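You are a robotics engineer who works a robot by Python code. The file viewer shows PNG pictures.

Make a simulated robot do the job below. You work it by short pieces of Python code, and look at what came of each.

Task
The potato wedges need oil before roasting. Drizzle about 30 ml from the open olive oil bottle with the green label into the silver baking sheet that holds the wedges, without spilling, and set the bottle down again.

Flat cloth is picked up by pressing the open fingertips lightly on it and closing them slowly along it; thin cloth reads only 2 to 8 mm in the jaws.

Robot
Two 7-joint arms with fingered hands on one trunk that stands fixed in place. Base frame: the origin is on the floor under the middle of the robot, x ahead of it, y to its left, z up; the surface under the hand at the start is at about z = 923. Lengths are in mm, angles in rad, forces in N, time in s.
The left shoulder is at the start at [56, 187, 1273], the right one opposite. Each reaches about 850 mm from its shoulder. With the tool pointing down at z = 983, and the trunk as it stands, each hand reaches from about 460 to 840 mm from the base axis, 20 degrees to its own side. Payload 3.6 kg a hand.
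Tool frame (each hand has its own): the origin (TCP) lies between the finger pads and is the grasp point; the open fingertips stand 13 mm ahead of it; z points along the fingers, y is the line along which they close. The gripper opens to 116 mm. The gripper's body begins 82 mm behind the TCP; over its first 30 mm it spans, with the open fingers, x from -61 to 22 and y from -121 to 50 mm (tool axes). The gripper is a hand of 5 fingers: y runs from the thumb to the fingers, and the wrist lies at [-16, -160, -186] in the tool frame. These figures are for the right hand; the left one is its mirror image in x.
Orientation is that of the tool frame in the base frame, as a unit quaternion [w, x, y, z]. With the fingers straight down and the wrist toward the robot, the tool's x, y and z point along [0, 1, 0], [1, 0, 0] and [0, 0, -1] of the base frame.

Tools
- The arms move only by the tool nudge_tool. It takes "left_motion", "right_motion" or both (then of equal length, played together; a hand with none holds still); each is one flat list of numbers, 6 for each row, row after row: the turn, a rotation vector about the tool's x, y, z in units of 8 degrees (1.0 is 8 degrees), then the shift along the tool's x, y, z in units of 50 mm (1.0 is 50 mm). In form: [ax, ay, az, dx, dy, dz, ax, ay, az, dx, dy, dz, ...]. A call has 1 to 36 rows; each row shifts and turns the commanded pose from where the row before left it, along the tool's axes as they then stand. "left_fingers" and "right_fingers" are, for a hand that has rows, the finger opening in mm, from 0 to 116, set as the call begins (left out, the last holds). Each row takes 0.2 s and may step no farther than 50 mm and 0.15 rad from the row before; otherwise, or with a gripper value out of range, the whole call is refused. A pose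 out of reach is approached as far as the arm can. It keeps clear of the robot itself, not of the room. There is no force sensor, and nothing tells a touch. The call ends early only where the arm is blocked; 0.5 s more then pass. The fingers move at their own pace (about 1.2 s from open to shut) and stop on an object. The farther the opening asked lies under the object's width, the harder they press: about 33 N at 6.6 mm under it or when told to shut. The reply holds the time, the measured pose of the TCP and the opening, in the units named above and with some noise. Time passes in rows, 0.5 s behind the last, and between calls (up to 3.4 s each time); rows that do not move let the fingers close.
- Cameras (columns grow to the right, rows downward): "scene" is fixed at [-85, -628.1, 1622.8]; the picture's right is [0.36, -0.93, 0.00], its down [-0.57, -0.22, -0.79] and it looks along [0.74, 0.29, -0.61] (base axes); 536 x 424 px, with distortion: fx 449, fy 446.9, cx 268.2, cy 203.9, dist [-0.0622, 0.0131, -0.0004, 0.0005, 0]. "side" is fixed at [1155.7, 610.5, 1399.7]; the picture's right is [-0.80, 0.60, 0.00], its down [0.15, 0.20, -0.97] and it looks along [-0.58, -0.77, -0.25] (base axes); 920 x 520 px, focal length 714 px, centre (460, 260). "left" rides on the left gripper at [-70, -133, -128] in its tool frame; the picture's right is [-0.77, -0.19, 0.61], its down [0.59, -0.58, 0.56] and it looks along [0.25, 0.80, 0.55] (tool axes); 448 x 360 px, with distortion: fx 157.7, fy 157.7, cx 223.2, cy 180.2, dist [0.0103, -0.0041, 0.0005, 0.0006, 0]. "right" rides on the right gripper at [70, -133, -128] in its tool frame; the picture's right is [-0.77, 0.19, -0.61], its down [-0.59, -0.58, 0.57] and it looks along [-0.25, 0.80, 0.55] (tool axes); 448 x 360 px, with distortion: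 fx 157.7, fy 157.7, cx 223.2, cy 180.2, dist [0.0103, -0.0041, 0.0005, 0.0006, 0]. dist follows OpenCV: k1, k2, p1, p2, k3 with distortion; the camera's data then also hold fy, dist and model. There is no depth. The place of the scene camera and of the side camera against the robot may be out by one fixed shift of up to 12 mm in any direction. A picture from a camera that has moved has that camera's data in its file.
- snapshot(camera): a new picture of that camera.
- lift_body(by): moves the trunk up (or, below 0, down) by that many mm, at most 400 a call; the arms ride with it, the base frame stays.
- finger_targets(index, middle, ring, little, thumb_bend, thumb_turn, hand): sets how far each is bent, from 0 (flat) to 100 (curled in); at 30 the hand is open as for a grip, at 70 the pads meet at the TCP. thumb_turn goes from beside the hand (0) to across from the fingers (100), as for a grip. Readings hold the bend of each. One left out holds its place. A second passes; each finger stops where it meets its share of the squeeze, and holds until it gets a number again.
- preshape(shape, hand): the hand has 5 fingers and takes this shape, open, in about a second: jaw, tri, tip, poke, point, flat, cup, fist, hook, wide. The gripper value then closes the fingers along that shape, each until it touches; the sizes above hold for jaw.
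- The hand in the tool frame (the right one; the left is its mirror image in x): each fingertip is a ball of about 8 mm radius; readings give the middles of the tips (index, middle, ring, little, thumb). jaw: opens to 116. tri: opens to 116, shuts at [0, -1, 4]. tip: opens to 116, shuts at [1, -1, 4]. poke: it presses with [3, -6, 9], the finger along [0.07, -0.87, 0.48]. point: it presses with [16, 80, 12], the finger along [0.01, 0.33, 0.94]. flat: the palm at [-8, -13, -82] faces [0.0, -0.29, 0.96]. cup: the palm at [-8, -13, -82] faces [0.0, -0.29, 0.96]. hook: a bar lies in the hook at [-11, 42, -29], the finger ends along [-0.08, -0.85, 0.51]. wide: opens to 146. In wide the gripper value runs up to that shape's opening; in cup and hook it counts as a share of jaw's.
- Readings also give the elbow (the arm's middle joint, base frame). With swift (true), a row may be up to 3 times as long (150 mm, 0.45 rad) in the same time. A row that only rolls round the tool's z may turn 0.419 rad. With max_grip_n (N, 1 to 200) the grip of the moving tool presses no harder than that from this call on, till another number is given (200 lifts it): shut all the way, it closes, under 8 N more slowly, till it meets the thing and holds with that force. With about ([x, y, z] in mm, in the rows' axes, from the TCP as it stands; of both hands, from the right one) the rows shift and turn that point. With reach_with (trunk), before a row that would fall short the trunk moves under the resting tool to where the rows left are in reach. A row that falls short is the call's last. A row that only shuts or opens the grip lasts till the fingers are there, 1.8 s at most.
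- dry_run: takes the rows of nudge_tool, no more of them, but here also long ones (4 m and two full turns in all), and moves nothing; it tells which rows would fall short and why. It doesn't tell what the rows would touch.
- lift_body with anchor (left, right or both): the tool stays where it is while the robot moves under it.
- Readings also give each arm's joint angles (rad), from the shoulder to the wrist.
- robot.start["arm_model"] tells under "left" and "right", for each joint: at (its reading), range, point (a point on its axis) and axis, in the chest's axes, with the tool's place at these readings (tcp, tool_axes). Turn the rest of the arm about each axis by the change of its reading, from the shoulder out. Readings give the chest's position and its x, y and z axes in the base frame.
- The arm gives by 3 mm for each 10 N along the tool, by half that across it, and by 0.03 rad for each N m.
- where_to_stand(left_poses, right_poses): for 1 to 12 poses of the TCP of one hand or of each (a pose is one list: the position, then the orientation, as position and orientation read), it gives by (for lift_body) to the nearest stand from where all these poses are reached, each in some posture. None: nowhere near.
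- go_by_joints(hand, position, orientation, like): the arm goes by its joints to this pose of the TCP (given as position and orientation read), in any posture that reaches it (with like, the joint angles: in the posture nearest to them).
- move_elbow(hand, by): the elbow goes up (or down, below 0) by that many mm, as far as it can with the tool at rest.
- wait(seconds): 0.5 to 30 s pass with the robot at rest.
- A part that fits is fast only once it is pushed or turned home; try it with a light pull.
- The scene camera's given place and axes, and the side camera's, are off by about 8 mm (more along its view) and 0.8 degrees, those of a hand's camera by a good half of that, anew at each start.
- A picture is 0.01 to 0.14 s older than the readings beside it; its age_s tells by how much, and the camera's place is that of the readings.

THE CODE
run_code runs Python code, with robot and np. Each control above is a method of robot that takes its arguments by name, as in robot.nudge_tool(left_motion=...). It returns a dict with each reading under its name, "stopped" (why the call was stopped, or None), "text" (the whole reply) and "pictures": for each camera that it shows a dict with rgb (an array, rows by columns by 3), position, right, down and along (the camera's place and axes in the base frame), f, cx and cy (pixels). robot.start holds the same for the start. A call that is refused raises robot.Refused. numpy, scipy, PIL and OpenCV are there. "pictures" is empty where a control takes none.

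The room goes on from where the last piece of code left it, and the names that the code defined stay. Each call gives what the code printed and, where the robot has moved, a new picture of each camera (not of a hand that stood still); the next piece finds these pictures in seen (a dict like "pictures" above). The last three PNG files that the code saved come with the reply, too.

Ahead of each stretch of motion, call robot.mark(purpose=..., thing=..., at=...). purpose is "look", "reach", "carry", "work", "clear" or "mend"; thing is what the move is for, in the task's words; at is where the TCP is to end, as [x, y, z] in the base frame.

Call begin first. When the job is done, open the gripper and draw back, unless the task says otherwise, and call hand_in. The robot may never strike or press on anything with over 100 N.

Request:
begin()

```text
The code runs in /workdir/runs/start0.
time_s: 0.0
left_position: [597.4, -30.5, 1264.1]
left_orientation: [0.0, 0.707, 0.707, -0.001]
left_opening: 115.8
left_shape: jaw
left_bend: [30.0, 30.0, 30.0, 30.0, 30.0, 98.0]
left_fingertips: [[-9.3, 65.9, 5.7], [9.7, 66.0, 5.0], [28.0, 67.3, 0.5], [43.9, 66.4, -20.0], [0.6, -66.9, 3.6]]
left_joint angles: [1.484, 0.349, -0.497, 1.569, 0.508, -1.936, 0.869]
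left_elbow: [372.0, 188.1, 1256.3]
right_position: [392.6, -456.0, 1247.1]
right_orientation: [-0.001, 0.707, 0.707, 0.0]
right_opening: 116.1
right_shape: jaw
right_bend: [30.0, 30.0, 30.0, 30.0, 30.0, 98.0]
right_fingertips: [[9.0, 66.5, 5.1], [-10.8, 66.0, 5.2], [-28.3, 65.8, 0.1], [-44.3, 66.0, -20.2], [0.2, -66.2, 3.9]]
right_joint angles: [1.127, 2.402, -1.052, 2.004, 2.161, -0.717, -0.047]
right_elbow: [-53.9, -438.2, 1423.0]
trunk travel left (down, up): [-450.0, 312.0]
chest position: [14.8, -0.7, 1257.3]
chest axes: [[0.9987, 0.0002, -0.051], [-0.0002, 1.0, 0.0004], [0.051, -0.0004, 0.9987]]
at 0 s; pictures: scene, right, left, side
```

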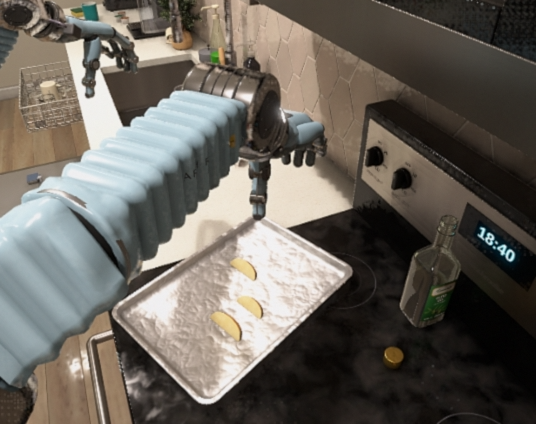

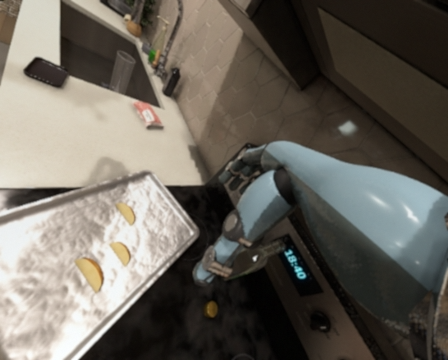

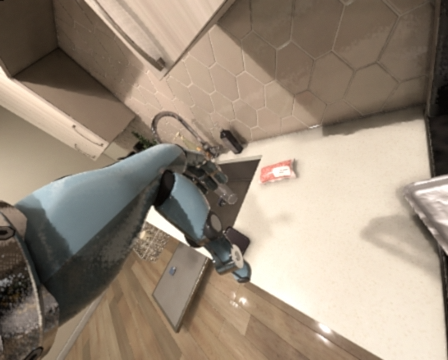

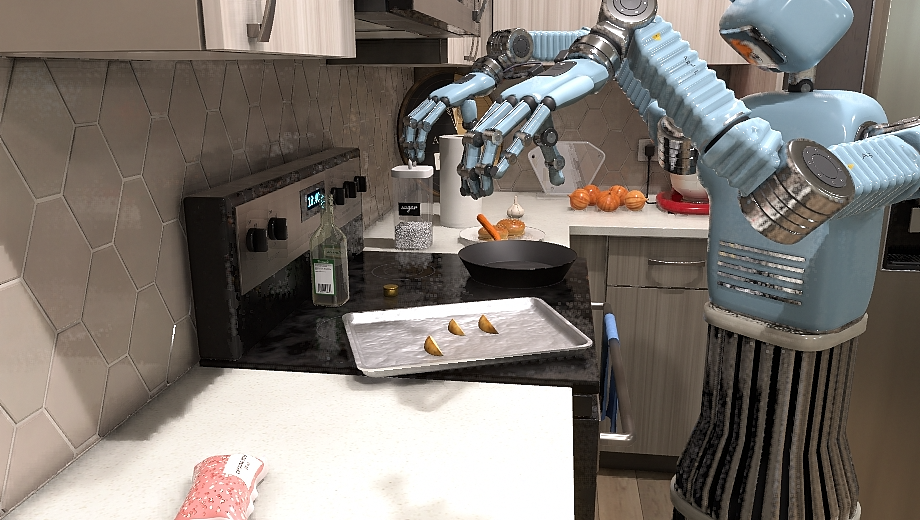

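```python
import numpy as np, cv2, json
from PIL import Image
S=robot.start
print(S.keys())
for k,p in S['pictures'].items():
    print(k,{a:(b if a!='rgb' else b.shape) for a,b in p.items()})
print(json.dumps(S['arm_model'],default=str))
def crop(p,box,s,name):
    im=Image.fromarray(p['rgb'].astype(np.uint8)).crop(box)
    im=im.resize((int(im.width*s),int(im.height*s)),Image.BICUBIC); im.save(name)
P0=S['pictures']
crop(P0['scene'],(370,195,490,385),6,'a.png')
crop(P0['side'],(280,170,420,320),7,'b.png')
crop(P0['side'],(300,200,640,400),3.5,'c.png')
```

```text
dict_keys(['stopped', 'text', 'time_s', 'left_position', 'left_orientation', 'left_opening', 'left_shape', 'left_bend', 'left_fingertips', 'left_joint angles', 'left_elbow', 'right_position', 'right_orientation', 'right_opening', 'right_shape', 'right_bend', 'right_fingertips', 'right_joint angles', 'right_elbow', 'trunk travel left (down, up)', 'chest position', 'chest axes', 'pictures', 'arm_model'])
scene {'position': array([ -85. , -628.1, 1622.8]), 'right': array([ 0.3628, -0.9318,  0.    ]), 'down': array([-0.571 , -0.2223, -0.7903]), 'along': array([ 0.7364,  0.2867, -0.6128]), 'f': 449.0, 'cx': 268.2, 'cy': 203.9, 'fy': 446.9, 'dist': array([-0.0622,  0.0131, -0.0004,  0.0005,  0.    ]), 'model': 'radial', 'age_s': 0.027, 'rgb': (424, 536, 3)}
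right {'position': array([ 259.9, -385.3, 1376.1]), 'right': array([ 0.1879, -0.7699,  0.6098]), 'down': array([-0.5781, -0.5887, -0.5651]), 'along': array([ 0.794 , -0.2463, -0.5557]), 'f': 157.7, 'cx': 223.2, 'cy': 180.2, 'fy': 157.7, 'dist': array([ 0.0103, -0.0041,  0.0005,  0.0006,  0.    ]), 'model': 'radial', 'age_s': 0.048, 'rgb': (360, 448, 3)}
left {'position': array([ 464.8, -100. , 1391.9]), 'right': array([-0.1856, -0.7679, -0.6131]), 'down': array([-0.5763,  0.5905, -0.565 ]), 'along': array([ 0.7959,  0.2485, -0.5521]), 'f': 157.7, 'cx': 223.2, 'cy': 180.2, 'fy': 157.7, 'dist': array([ 0.0103, -0.0041,  0.0005,  0.0006,  0.    ]), 'model': 'radial', 'age_s': 0.033, 'rgb': (360, 448, 3)}
side {'position': array([1155.7,  610.5, 1399.7]), 'right': array([-0.8004,  0.5995,  0.    ]), 'down': array([ 0.152 ,  0.2029, -0.9673]), 'along': array([-0.5799, -0.7742, -0.2535]), 'f': 714.3, 'cx': 460.0, 'cy': 260.0, 'age_s': 0.033, 'rgb': (520, 920, 3)}
{"left": {"at": [1.48336, 0.34959, -0.49794, 1.5687, 0.50719, -1.93644, 0.8697], "range": [[-1.15192, 2.96706], [-0.40143, 2.56563], [-2.56563, 2.56563], [0.03491, 2.51327], [-2.86234, 2.86234], [-2.00713, 2.00713], [-3.00197, 3.00197]], "point": [[19.6, 125.1, 0.0], [39.7, 187.7, 17.5], [132.8, 194.5, 11.1], [353.0, 189.7, 16.4], [391.4, 126.1, 78.2], [411.5, -13.6, 214.0], [454.2, -13.6, 179.4]], "axis": [[0.0001, -0.9555, -0.2951], [0.0871, -0.294, 0.9518], [-0.995, -0.0731, 0.0684], [0.0018, -0.6969, -0.7172], [-0.1022, 0.7133, -0.6934], [-0.4815, -0.6454, -0.593], [-0.7764, 0.0002, 0.6303]], "slides": [false, false, false, false, false, false, false], "tcp": [580.9, -29.8, 36.1], "tool_axes": [[-0.0001, 1.0, -0.0004], [0.9987, 0.0001, 0.0511], [0.0511, -0.0004, -0.9987]]}, "right": {"at": [1.12678, 2.4021, -1.05208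, 2.00277, 2.16019, -0.71663, -0.04643], "range": [[-1.15192, 2.96706], [-0.40143, 2.56563], [-2.56563, 2.56563], [0.03491, 2.51327], [-2.86234, 2.86234], [-2.00713, 2.00713], [-3.00197, 3.00197]], "point": [[19.6, -124.1, 0.1], [37.8, -188.7, 11.1], [-5.1, -259.8, 54.4], [-79.1, -436.7, 162.8], [11.7, -464.3, 181.3], [207.3, -470.1, 188.0], [250.0, -470.1, 153.3]], "axis": [[-0.0001, -0.9552, 0.2959], [-0.4294, -0.2672, -0.8627], [-0.4577, -0.7591, 0.4629], [-0.0132, 0.5264, 0.8502], [0.999, -0.03, 0.034], [-0.0288, -0.999, -0.0357], [0.7763, 0.0002, -0.6304]], "slides": [false, false, false, false, false, false, false], "tcp": [376.7, -453.9, 10.0], "tool_axes": [[-0.0005, 1.0, -0.0003], [0.9987, 0.0005, 0.051], [0.051, -0.0002, -0.9987]]}}
at 0 s; pictures: a.png, b.png, c.png
```

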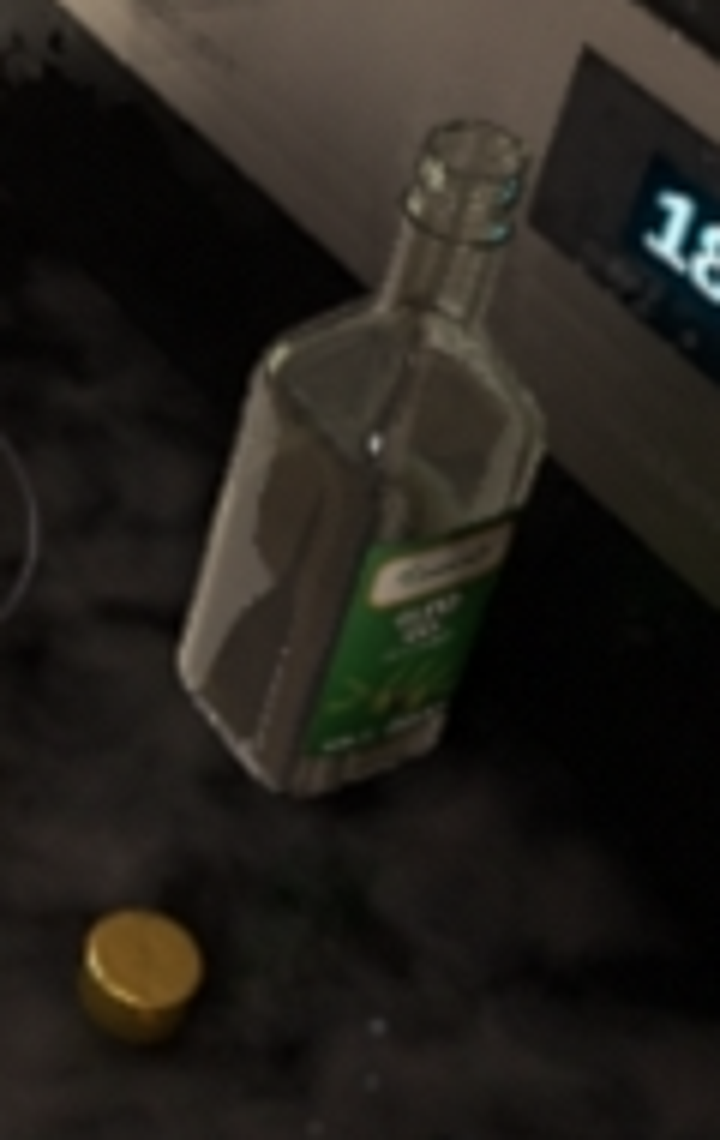

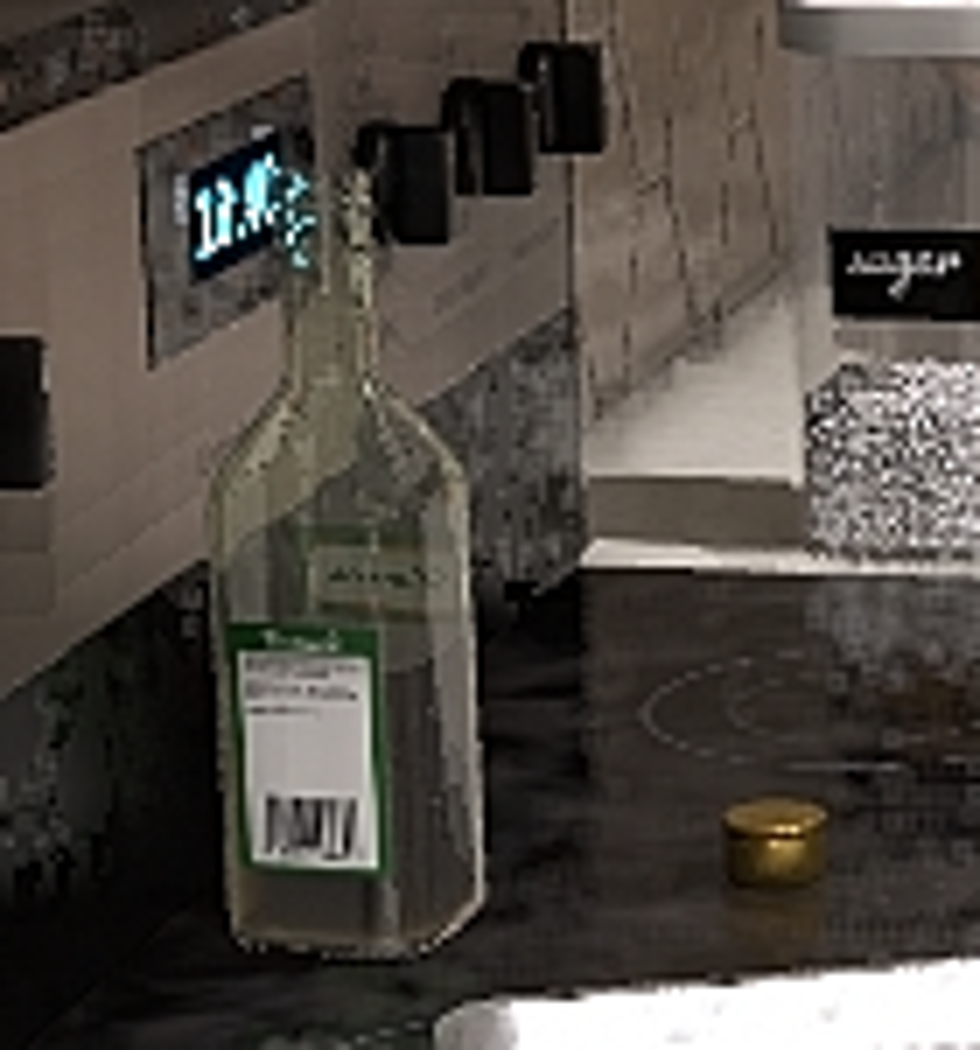

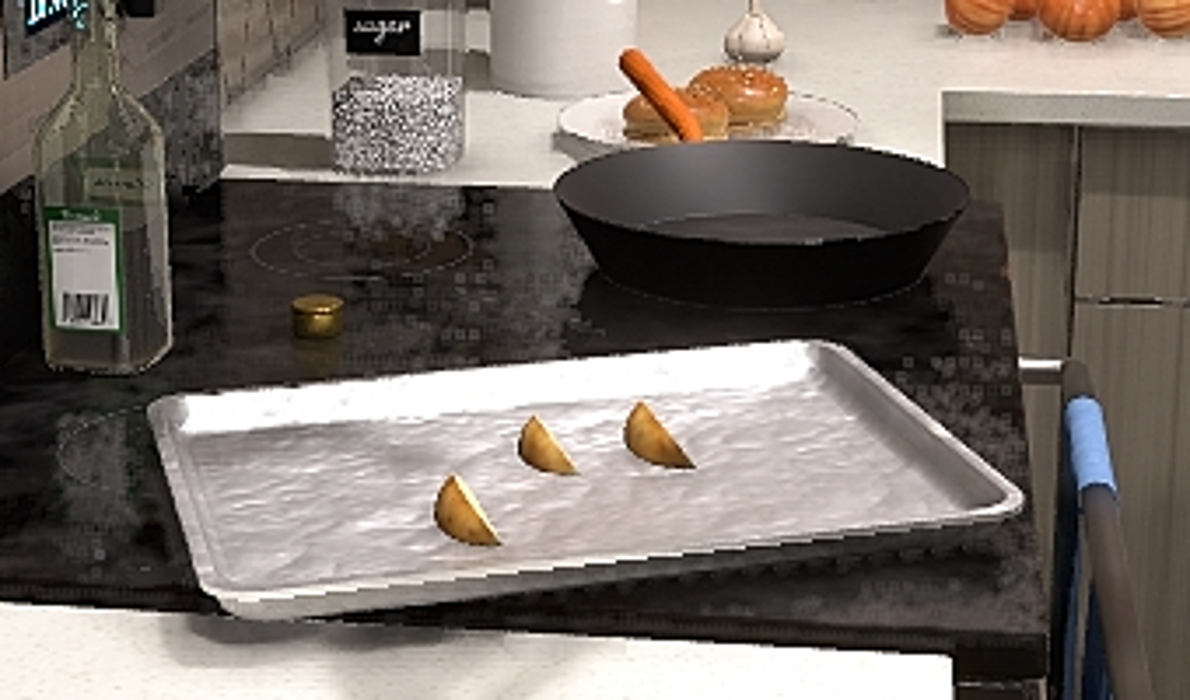

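```python
from scipy.spatial.transform import Rotation as Rot
def Kof(p): return np.array([[p['f'],0,p['cx']],[0,p.get('fy',p['f']),p['cy']],[0,0,1.]])
def Rof(p): 
    R=np.array([p['right'],p['down'],p['along']],float)
    u,_,v=np.linalg.svd(R); return u@v
def ray(p,uv):
    d=np.array(p.get('dist',np.zeros(5)),float)
    n=cv2.undistortPoints(np.array([[uv]],float),Kof(p),d)[0,0]
    v=Rof(p).T@np.array([n[0],n[1],1.]); return np.array(p['position'],float),v/np.linalg.norm(v)
def proj(p,X):
    X=np.atleast_2d(np.array(X,float)); c=(X-np.array(p['position']))@Rof(p).T
    uv,_=cv2.projectPoints(c,np.zeros(3),np.zeros(3),Kof(p),np.array(p.get('dist',np.zeros(5)),float))
    return uv[:,0]
def onz(p,uv,z):
    o,v=ray(p,uv); return o+v*(z-o[2])/v[2]
def tri(*obs):
    A=np.zeros((3,3));b=np.zeros(3);rs=[]
    for p,uv in obs:
        o,v=ray(p,uv);M=np.eye(3)-np.outer(v,v);A+=M;b+=M@o;rs.append((o,M))
    X=np.linalg.solve(A,b); return X.round(1),[round(float(np.linalg.norm(M@(X-o))),1) for o,M in rs]
sc=P0['scene'];sd=P0['side'];rh=P0['right'];lh=P0['left']
A=lambda x,y:(370+x/6-.5,195+y/6-.5)
B=lambda x,y:(280+x/7-.5,170+y/7-.5)
C=lambda x,y:(300+x/3.5-.5,200+y/3.5-.5)
print('cap top',tri((sc,A(143,958)),(sd,B(777,817))))
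print('cap top',tri((sc,A(143,958)),(rh,(211,309))))
print('mouth',tri((sc,A(472,157)),(sd,B(325,178))))
crop(sc,(100,200,370,415),4.5,'a.png')
crop(rh,(0,150,330,360),4,'b.png')
crop(sd,(170,0,620,330),2.6,'c.png')
```

```text
cap top (array([ 395.1, -663.5,  957.7]), [5.9, 5.9])
cap top (array([ 393.6, -661. ,  951.3]), [11.5, 11.5])
mouth (array([ 519.6, -695.6, 1165.5]), [5.4, 5.4])
at 0 s; pictures: a.png, b.png, c.png
```

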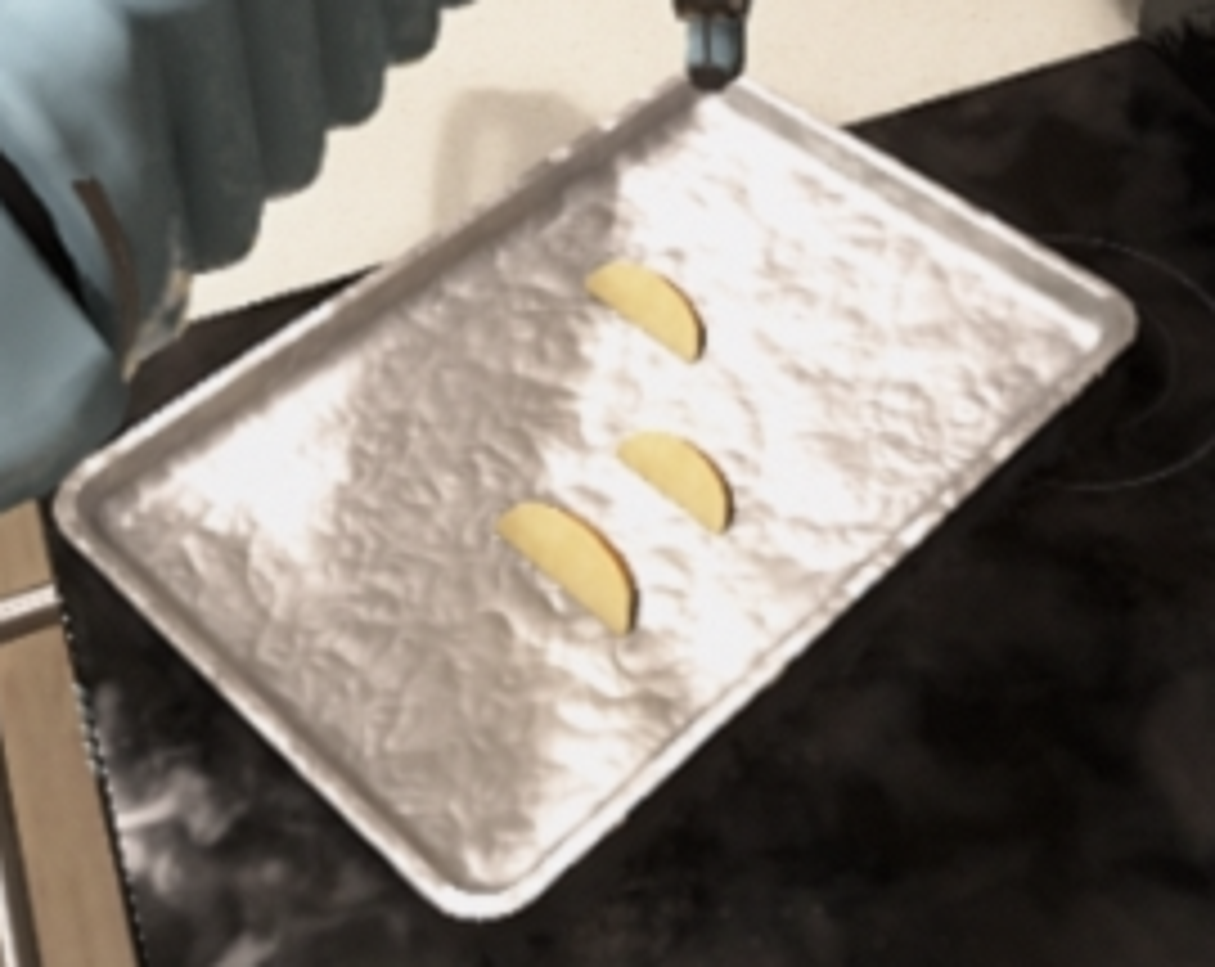

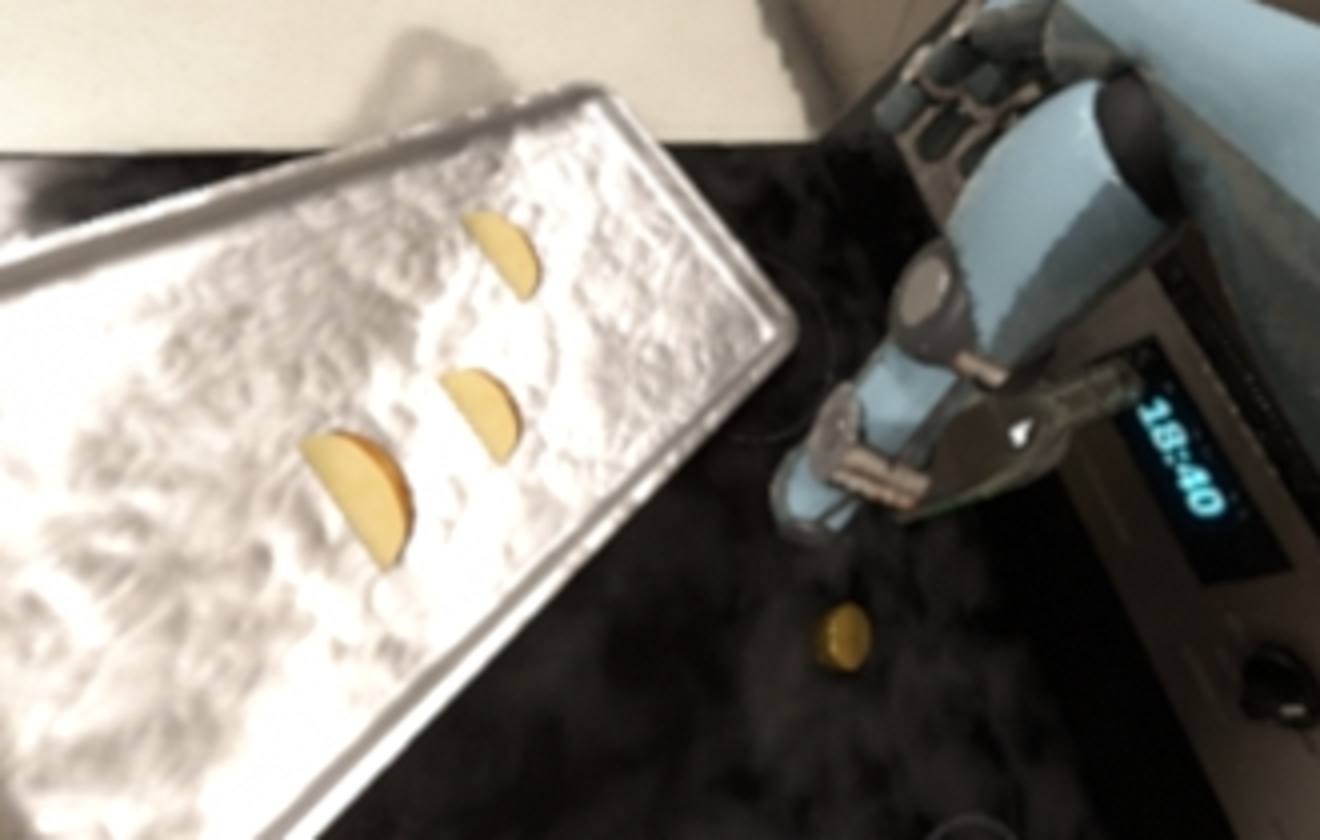

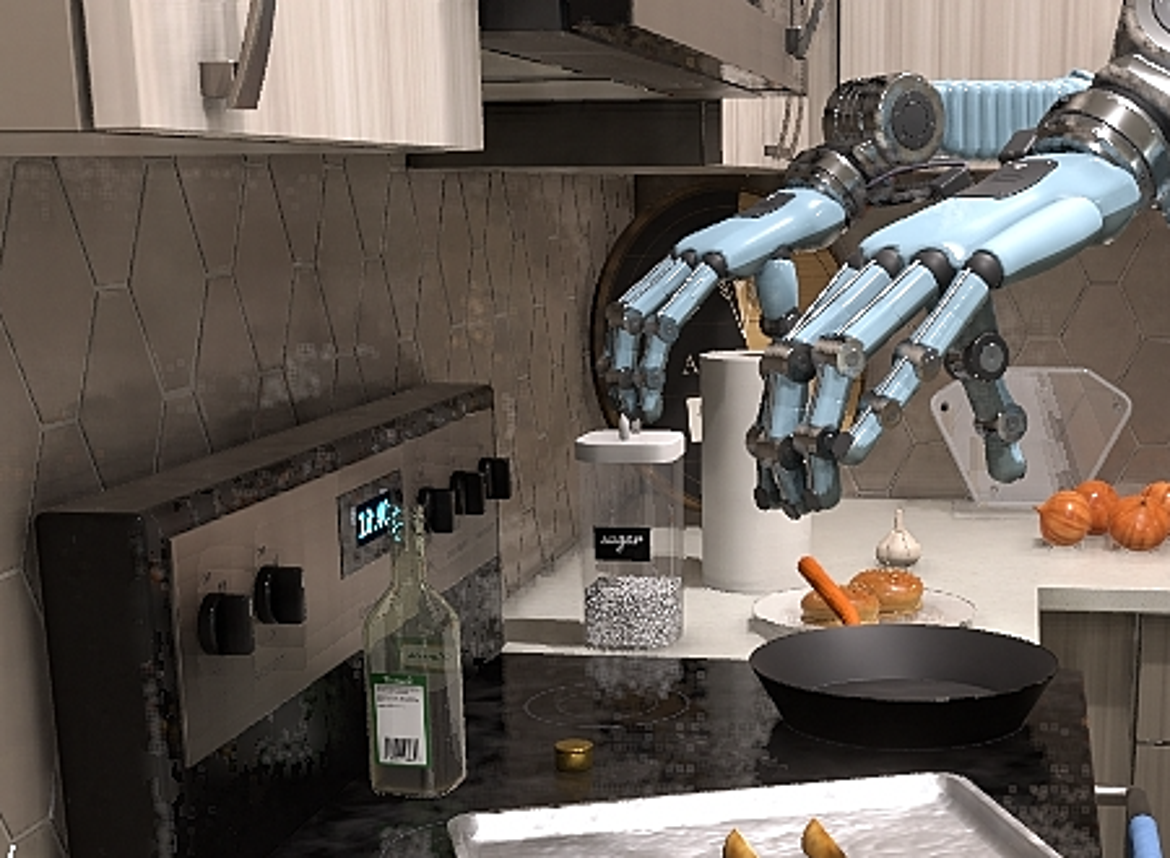

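```python
def avg(cam,n=6):
    ps=[robot.snapshot(camera=cam)['pictures'][cam] for i in range(n)]
    p=dict(ps[-1]); p['rgb']=np.mean([q['rgb'].astype(float) for q in ps],0)
    for k in ('position','right','down','along'): p[k]=np.mean([q[k] for q in ps],0)
    return p
r=robot.snapshot(camera='scene'); print(r['text'][:400]); print(r.keys())
sc=avg('scene');sd=avg('side');rh=avg('right');lh=avg('left')
def crop(p,box,s,name,g=1.0,pts=None,lines=None):
    a=np.clip(255*(p['rgb']/255.)**g,0,255).astype(np.uint8)
    im=Image.fromarray(a).crop(box)
    im=im.resize((int(im.width*s),int(im.height*s)),Image.BICUBIC)
    a=np.array(im)
    f=lambda u:(int(round((u[0]+.5-box[0])*s)),int(round((u[1]+.5-box[1])*s)))
    if pts is not None:
        for u in proj(p,pts): cv2.circle(a,f(u),4,(255,0,0),1)
    if lines is not None:
        for L in lines:
            U=proj(p,L)
            for i in range(len(U)-1): cv2.line(a,f(U[i]),f(U[i+1]),(255,0,0),1)
    Image.fromarray(a).save(name)
def Rq(q): return Rot.from_quat([q[1],q[2],q[3],q[0]]).as_matrix()
def qR(R):
    q=Rot.from_matrix(R).as_quat(); return [float(q[3]),float(q[0]),float(q[1]),float(q[2])]
tips={h:np.array(S[h+'_position'])+np.array(S[h+'_fingertips'])@Rq(S[h+'_orientation']).T for h in('left','right')}
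allt=np.vstack([tips['left'],tips['right']])
crop(sc,(0,0,340,240),4,'a.png',.8,allt)
crop(sd,(390,80,600,220),6,'b.png',.8,allt)
crop(rh,(130,110,350,340),5,'c.png',.6,allt)
```

```text
taken
dict_keys(['stopped', 'text', 'taken', 'pictures'])
at 0 s; pictures: a.png, b.png, c.png
```

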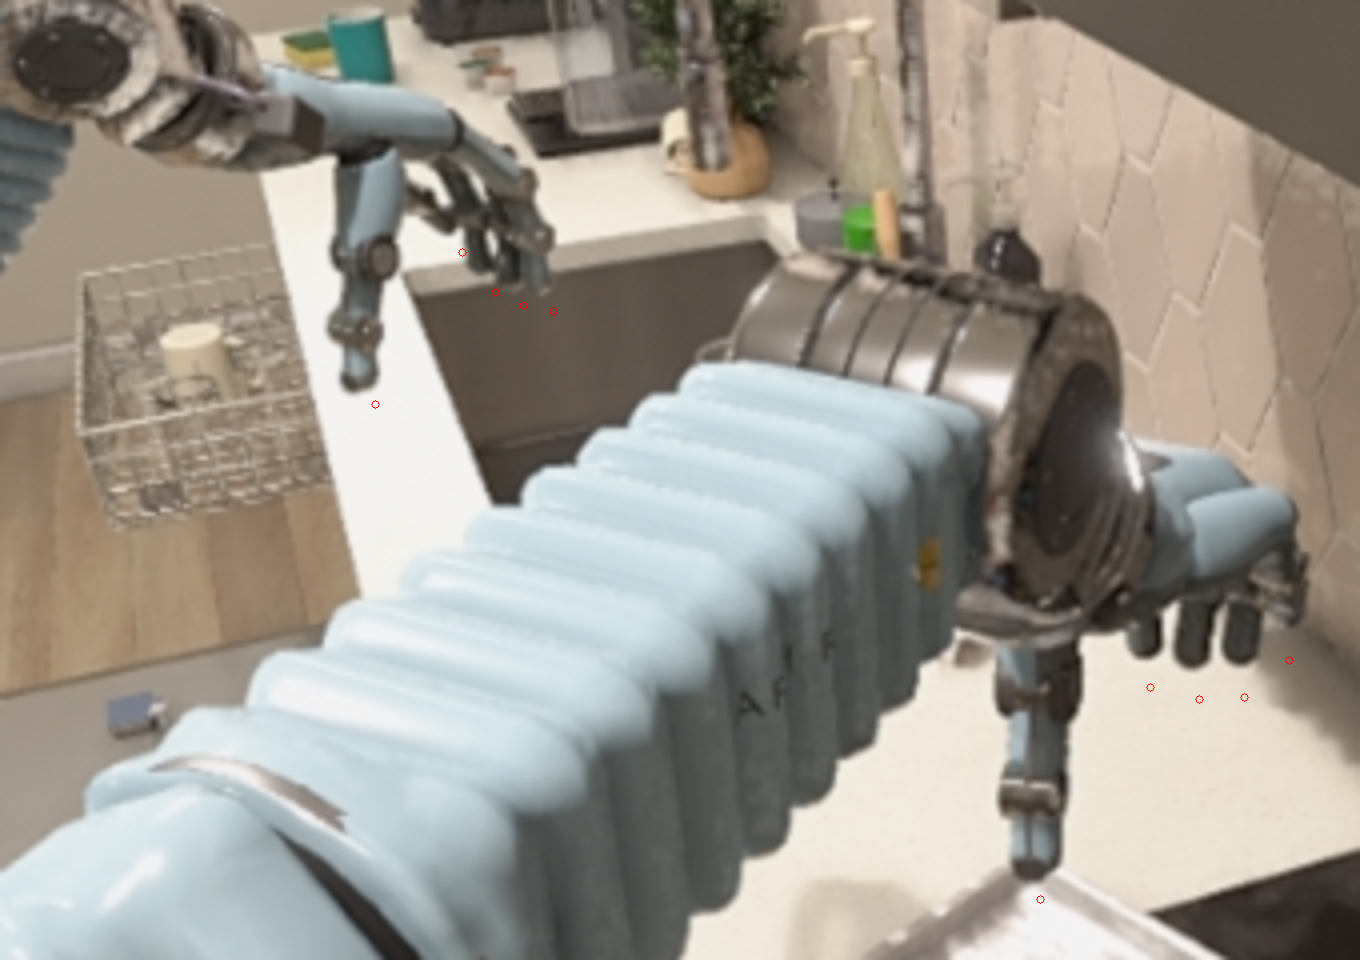

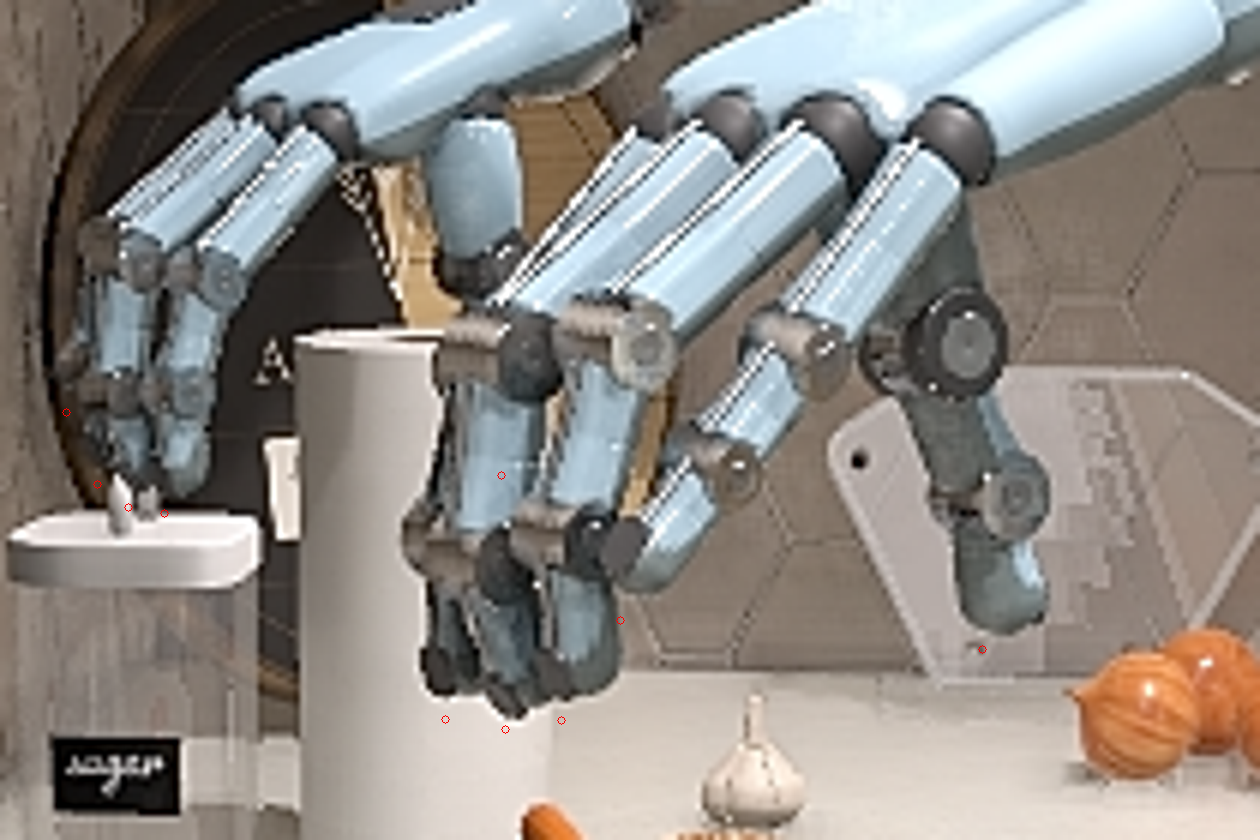

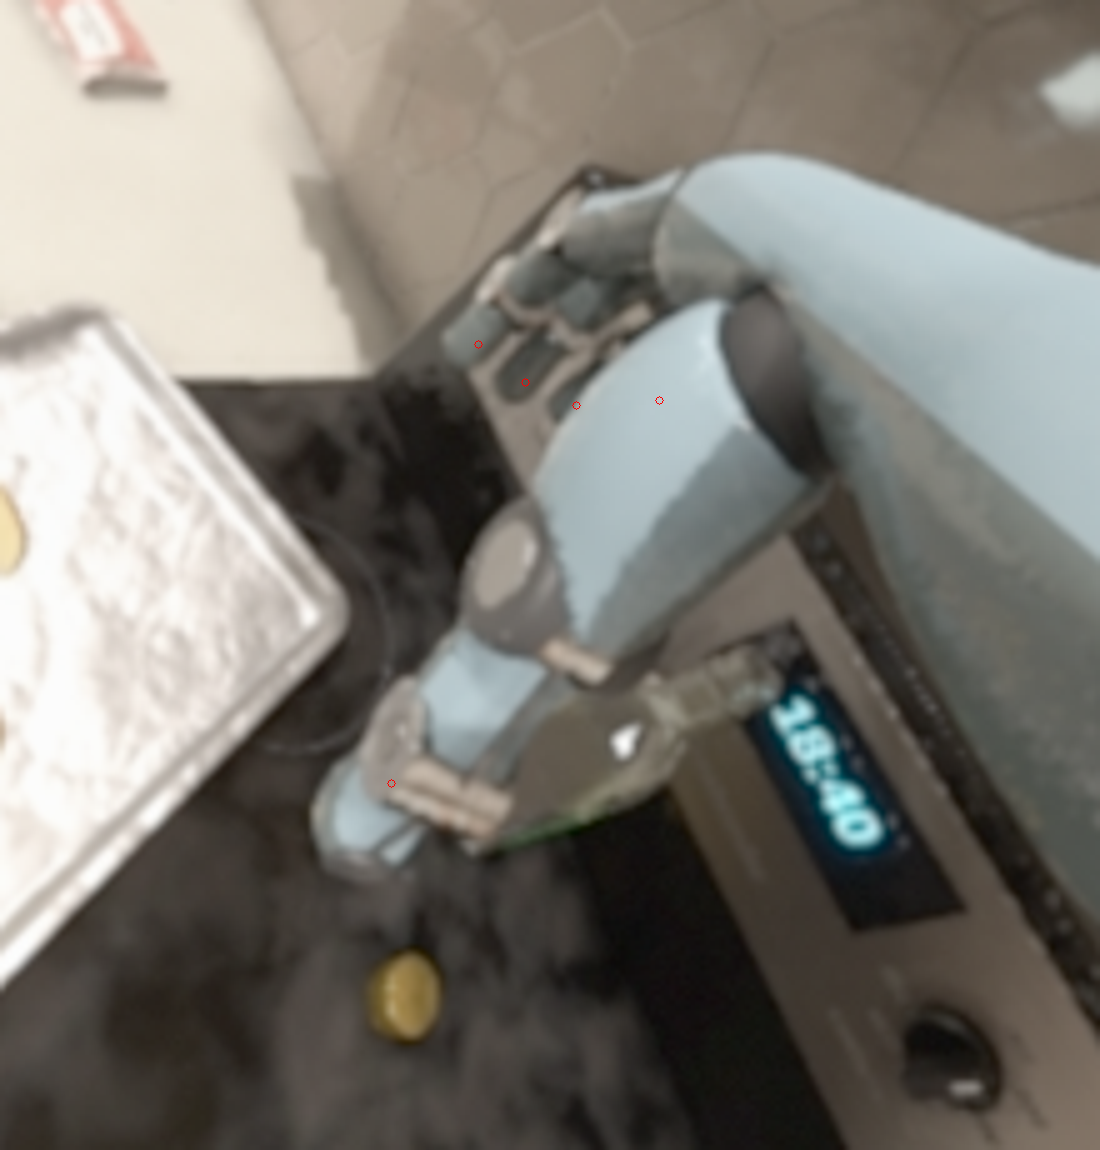

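```python
sc=avg('scene',16);sd=avg('side',16);rh=avg('right',12)
crop(sc,(390,205,475,335),8,'a.png',.55)
crop(sd,(300,185,360,315),8,'b.png',.65)
crop(rh,(200,220,320,320),9,'c.png',.55)
```

```text
at 0 s; pictures: a.png, b.png, c.png
```

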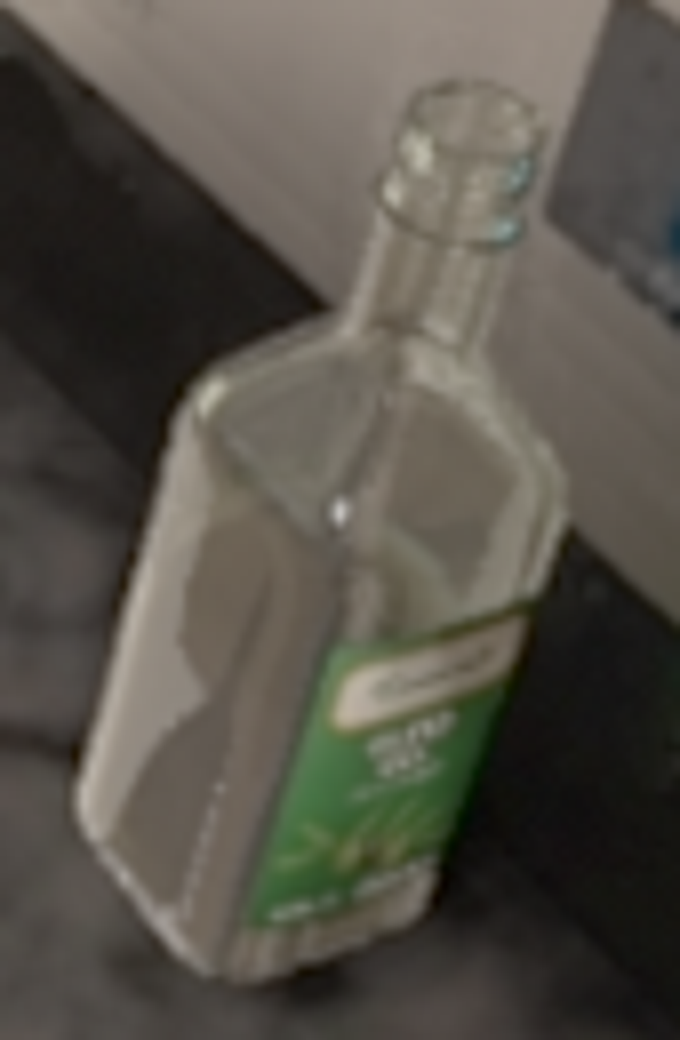

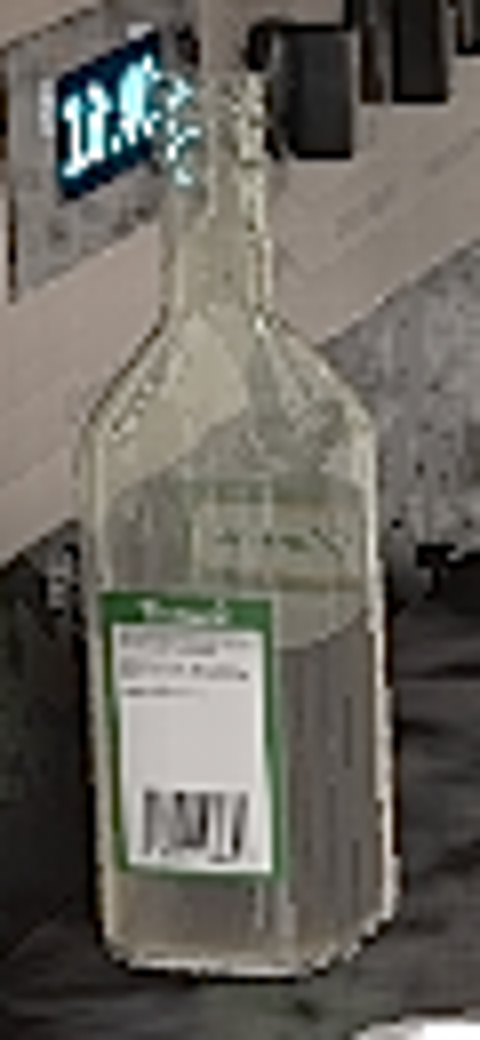

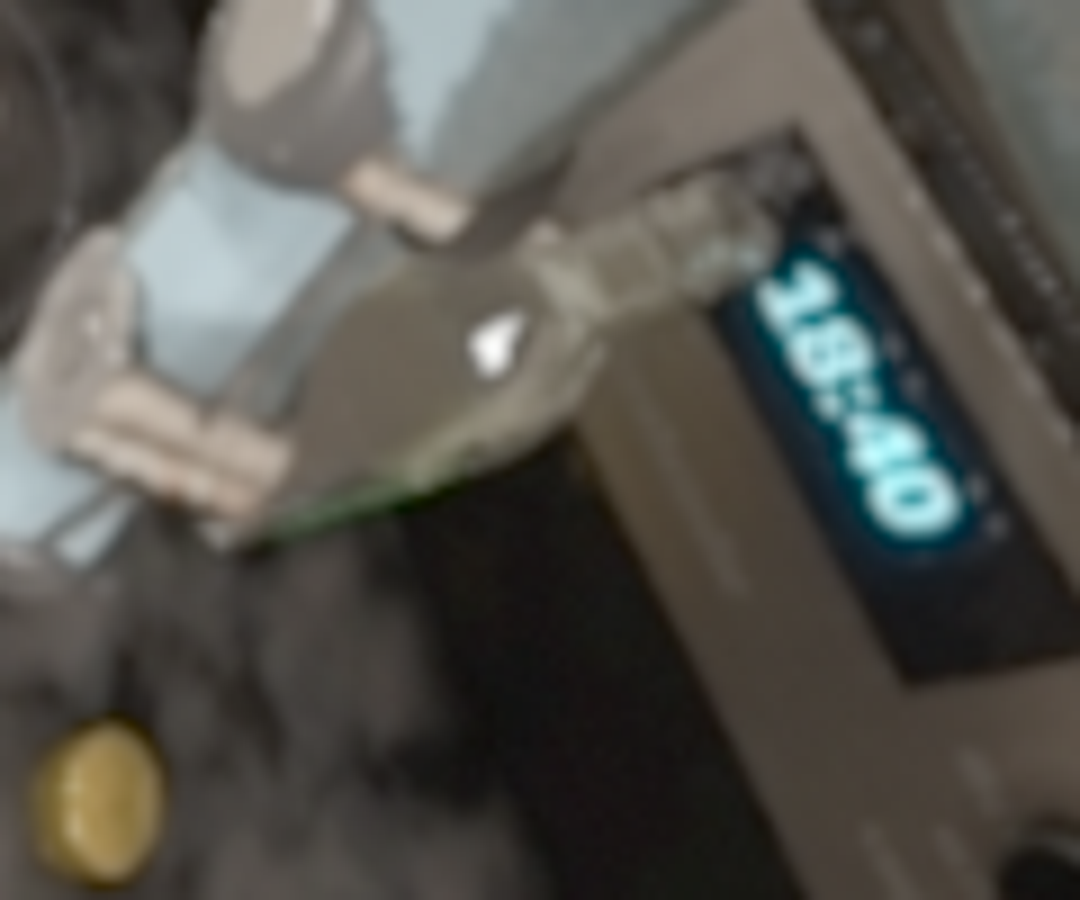

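```python
from scipy.optimize import least_squares
def U(box,s): return lambda x,y:(box[0]+x/s-.5,box[1]+y/s-.5)
s1=U((0,0),4); d1=U((390,80),6); s2=U((100,200),4.5); r2=U((0,150),4); d2=U((300,200),3.5); r3=U((130,110),5); s3=U((390,205),8); d3=U((300,185),8); r4=U((200,220),9); d4=U((170,0),2.6)
cams0={'sc':sc,'sd':sd,'rh':rh}
known=[('sc',tips['left'][4],s1(359,372)),('sc',tips['left'][0],s1(538,275)),('sc',tips['left'][1],s1(509,270)),('sc',tips['left'][2],s1(481,256)),
('sc',tips['right'][4],s1(1035,853)),('sc',tips['right'][0],s1(1145,638)),('sc',tips['right'][1],s1(1192,646)),('sc',tips['right'][2],s1(1240,642)),('sc',tips['right'][3],s1(1286,604)),
('sd',tips['left'][4],d1(1000,595)),('sd',tips['left'][0],d1(457,660)),('sd',tips['left'][1],d1(517,670)),('sd',tips['left'][2],d1(578,660)),('sd',tips['left'][3],d1(640,558)),('sd',tips['right'][0],d1(185,467)),('sd',tips['right'][1],d1(135,462)),
('rh',tips['right'][0],r3(475,337)),('rh',tips['right'][1],r3(525,375))]
shared={'cap':[('sc',A(143,958)),('sd',B(777,817)),('rh',r4(115,797))],
'w1a':[('sc',s2(585,287)),('rh',r2(464,217)),('sd',d2(502,545))],
'w2a':[('sc',s2(616,455)),('rh',r2(441,379)),('sd',d2(579,474))],
'w3a':[('sc',s2(496,527)),('rh',r2(301,444)),('sd',d2(696,467))],
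'w1b':[('sc',s2(695,362)),('rh',r2(527,300))],
'w2b':[('sc',s2(722,534)),('rh',r2(502,464))],
'w3b':[('sc',s2(625,636)),('rh',r2(387,570))],
'dispTL':[('sc',A(587,45)),('rh',r4(797,125)),('sd',B(138,150))],
'dispBL':[('sc',A(530,220)),('sd',B(150,368))],
'dispTR':[('rh',r3(965,910)),('sd',B(305,75))],
'mouth':[('sc',s3(472,122)),('sd',d3(213,80)),('rh',r4(745,215))],
'shR':[('sc',s2(1130,318)),('rh',r2(790,325)),('sd',d2(160,403))],
}
def adj(p,x):
    q=dict(p); R=Rof(p)@Rot.from_rotvec(x[3:6]).as_matrix().T
    q['right'],q['down'],q['along']=R; q['position']=np.array(p['position'])+x[:3]; return q
names=list(shared)
X0=np.array([tri(*[(cams0[c],uv) for c,uv in shared[n]])[0] for n in names])
def mk(x):
    sh=x[18:21]
    return {'sc':adj(sc,x[0:6]+np.r_[sh,0,0,0]),'sd':adj(sd,x[6:12]+np.r_[sh,0,0,0]),'rh':adj(rh,x[12:18])}
def res(x):
    c=mk(x);X=x[21:].reshape(-1,3);r=[]
    for cn,P,uv in known: r+=list((proj(c[cn],P)[0]-uv)/(1.5 if cn!='rh' else 2.5))
    for n,P in zip(names,X):
        for cn,uv in shared[n]: r+=list((proj(c[cn],P)[0]-uv)/(.7 if n not in('mouth','shR') else 1.5))
    r+=list(x[0:3]/5)+list(x[3:6]/.009)+list(x[6:9]/5)+list(x[9:12]/.009)+list(x[12:15]/3)+list(x[15:18]/.007)+list(x[18:21]/6)
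    return np.array(r)
o=least_squares(res,np.r_[np.zeros(21),X0.ravel()],loss='soft_l1',x_scale='jac')
np.set_printoptions(precision=3,suppress=True,linewidth=150)
print(o.x[:21]); print(res(o.x).round(1))
CM=mk(o.x); xcal=o.x[:21].copy()
for n,P in zip(names,o.x[21:].reshape(-1,3)): print(n,P.round(1))
```

```text
[ -0.433  -1.049  -5.432   0.009   0.011  -0.008   0.71    0.112   0.093   0.003   0.001   0.002   0.788  -1.673  -1.696  -0.008   0.001   0.001
   0.392  -1.35  -10.14 ]
[-0.  -0.3  0.1  0.1 -0.1  0.1 -0.3  0.3  0.1 -0.9 -0.  -0.1  0.4  0.3  0.   0.6 -0.1  0.3 -0.3  0.1  0.3 -0.   0.4 -0.1 -0.2 -0.1 -0.4 -0.1 -1.1
  0.4  0.5  0.3 -0.   0.1 -0.3  0.1  0.  -0.1 -0.1 -0.  -0.2  0.1  0.2 -0.7 -0.2  0.6  0.1  0.1  0.3  0.1 -0.2 -0.2  0.1 -0.   0.2  0.  -0.  -0.1
  0.2 -0.   0.1 -0.  -0.1  0.  -0.4  0.2  0.5 -0.1 -0.4  0.1  0.3  0.   0.1  0.3 -0.  -0.5  0.  -0.2 -0.1  0.2 -0.1 -0.2  0.1 -0.   0.   0.1  0.
 -0.2 -0.2 -0.3 -0.6  0.5 -0.2 -0.5  0.7  0.7  0.1  0.3 -0.1 -0.2 -1.1  1.   1.3 -0.9  0.1  0.   0.   0.4  0.1  0.2  0.3 -0.6 -0.6 -1.2  0.2  0.2
  0.1 -0.2 -1.7]
cap [ 390.9 -667.1  939.5]
w1a [ 505.1 -310.1  925.4]
w2a [ 416.6 -365.3  925.4]
w3a [ 363.2 -334.4  926.7]
w1b [ 481.7 -374.9  921. ]
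w2b [ 393.7 -422.3  924.4]
w3b [ 334.  -404.8  924.7]
dispTL [ 563.1 -726.4 1156.3]
dispBL [ 563.4 -726.5 1092.4]
dispTR [ 458.4 -832.4 1155.8]
mouth [ 517.3 -700.9 1148.5]
shR [ 559.5 -554.4  939.7]
at 0 s; pictures: none, as the robot has not moved
```

```python
scc,sdc,rhc=CM['sc'],CM['sd'],CM['rh']
for uv in [(78,815),(215,980),(435,915)]: print('sc',onz(scc,s3(*uv),924).round(1))
for uv in [(103,955),(290,975),(398,910)]: print('sd',onz(sdc,d3(*uv),924).round(1))
print('sheet')
for uv in [(57,508),(480,918),(1136,318),(715,66)]: print(onz(scc,s2(*uv),941).round(1))
for uv in [(148,405),(820,341),(1022,500),(230,603)]: print(onz(sdc,d2(*uv),941).round(1))
print('pan',[onz(sdc,d2(*uv),975).round(0) for uv in [(553,188),(970,192),(770,243),(760,141)]],[onz(sdc,d2(*uv),923).round(0) for uv in [(600,275),(920,280),(770,305)]])
def bottle_lines(c,yaw,w,H=225,hs=150,hn=175,rn=14,rc=7,R=None,z0=None):
    L=[]
    t=np.linspace(0,2*np.pi,33)
    def sq(w,rc):
        pts=[]
        for k in range(4):
            a=k*np.pi/2; cx=(w/2-rc)*np.sqrt(2)*np.array([np.cos(a+np.pi/4),np.sin(a+np.pi/4)])
            for b in np.linspace(0,np.pi/2,5): pts.append(cx+rc*np.array([np.cos(a+b),np.sin(a+b)]))
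        pts.append(pts[0]); return np.array(pts)
    s=sq(w,rc)
    for z in (0,hs): L.append(np.c_[s,np.full(len(s),z)])
    for k in range(4):
        for j in (0,4): L.append(np.array([[*s[5*k+j],0],[*s[5*k+j],hs]]))
    for z in (hn,H): L.append(np.c_[rn*np.cos(t),rn*np.sin(t),np.full(33,z)])
    if R is None: R=Rot.from_euler('z',yaw).as_matrix()
    return [l@R.T+c for l in L]
c=np.array([517.3,-700.9,923]);
BL=bottle_lines(c,np.radians(-25),62)
crop(scc,(390,205,475,335),8,'a.png',.55,lines=BL)
crop(sdc,(300,185,360,315),8,'b.png',.65,lines=BL)
crop(rhc,(200,220,320,320),9,'c.png',.55,lines=BL)
```

```text
sc [ 511.2 -662.2  924. ]
sc [ 473.5 -698.8  924. ]
sc [ 509.4 -745.1  924. ]
sd [ 560.4 -698.3  924. ]
sd [ 528.9 -655.2  924. ]
sd [ 480.8 -687.1  924. ]
sheet
[ 297.6 -165.6  941. ]
[ 201.4 -410.   941. ]
[ 557.4 -558.1  941. ]
[ 658.7 -314.3  941. ]
[ 567.  -554.7  941. ]
[ 195.  -423.5  941. ]
[ 288.3 -175.5  941. ]
[ 662.  -296.4  941. ]
pan [array([ 184., -702.,  975.]), array([ -36., -529.,  975.]), array([ 158., -512.,  975.]), array([ -21., -725.,  975.])] [array([ 177., -659.,  923.]), array([  13., -524.,  923.]), array([ 131., -540.,  923.])]
at 0 s; pictures: a.png, b.png, c.png
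```

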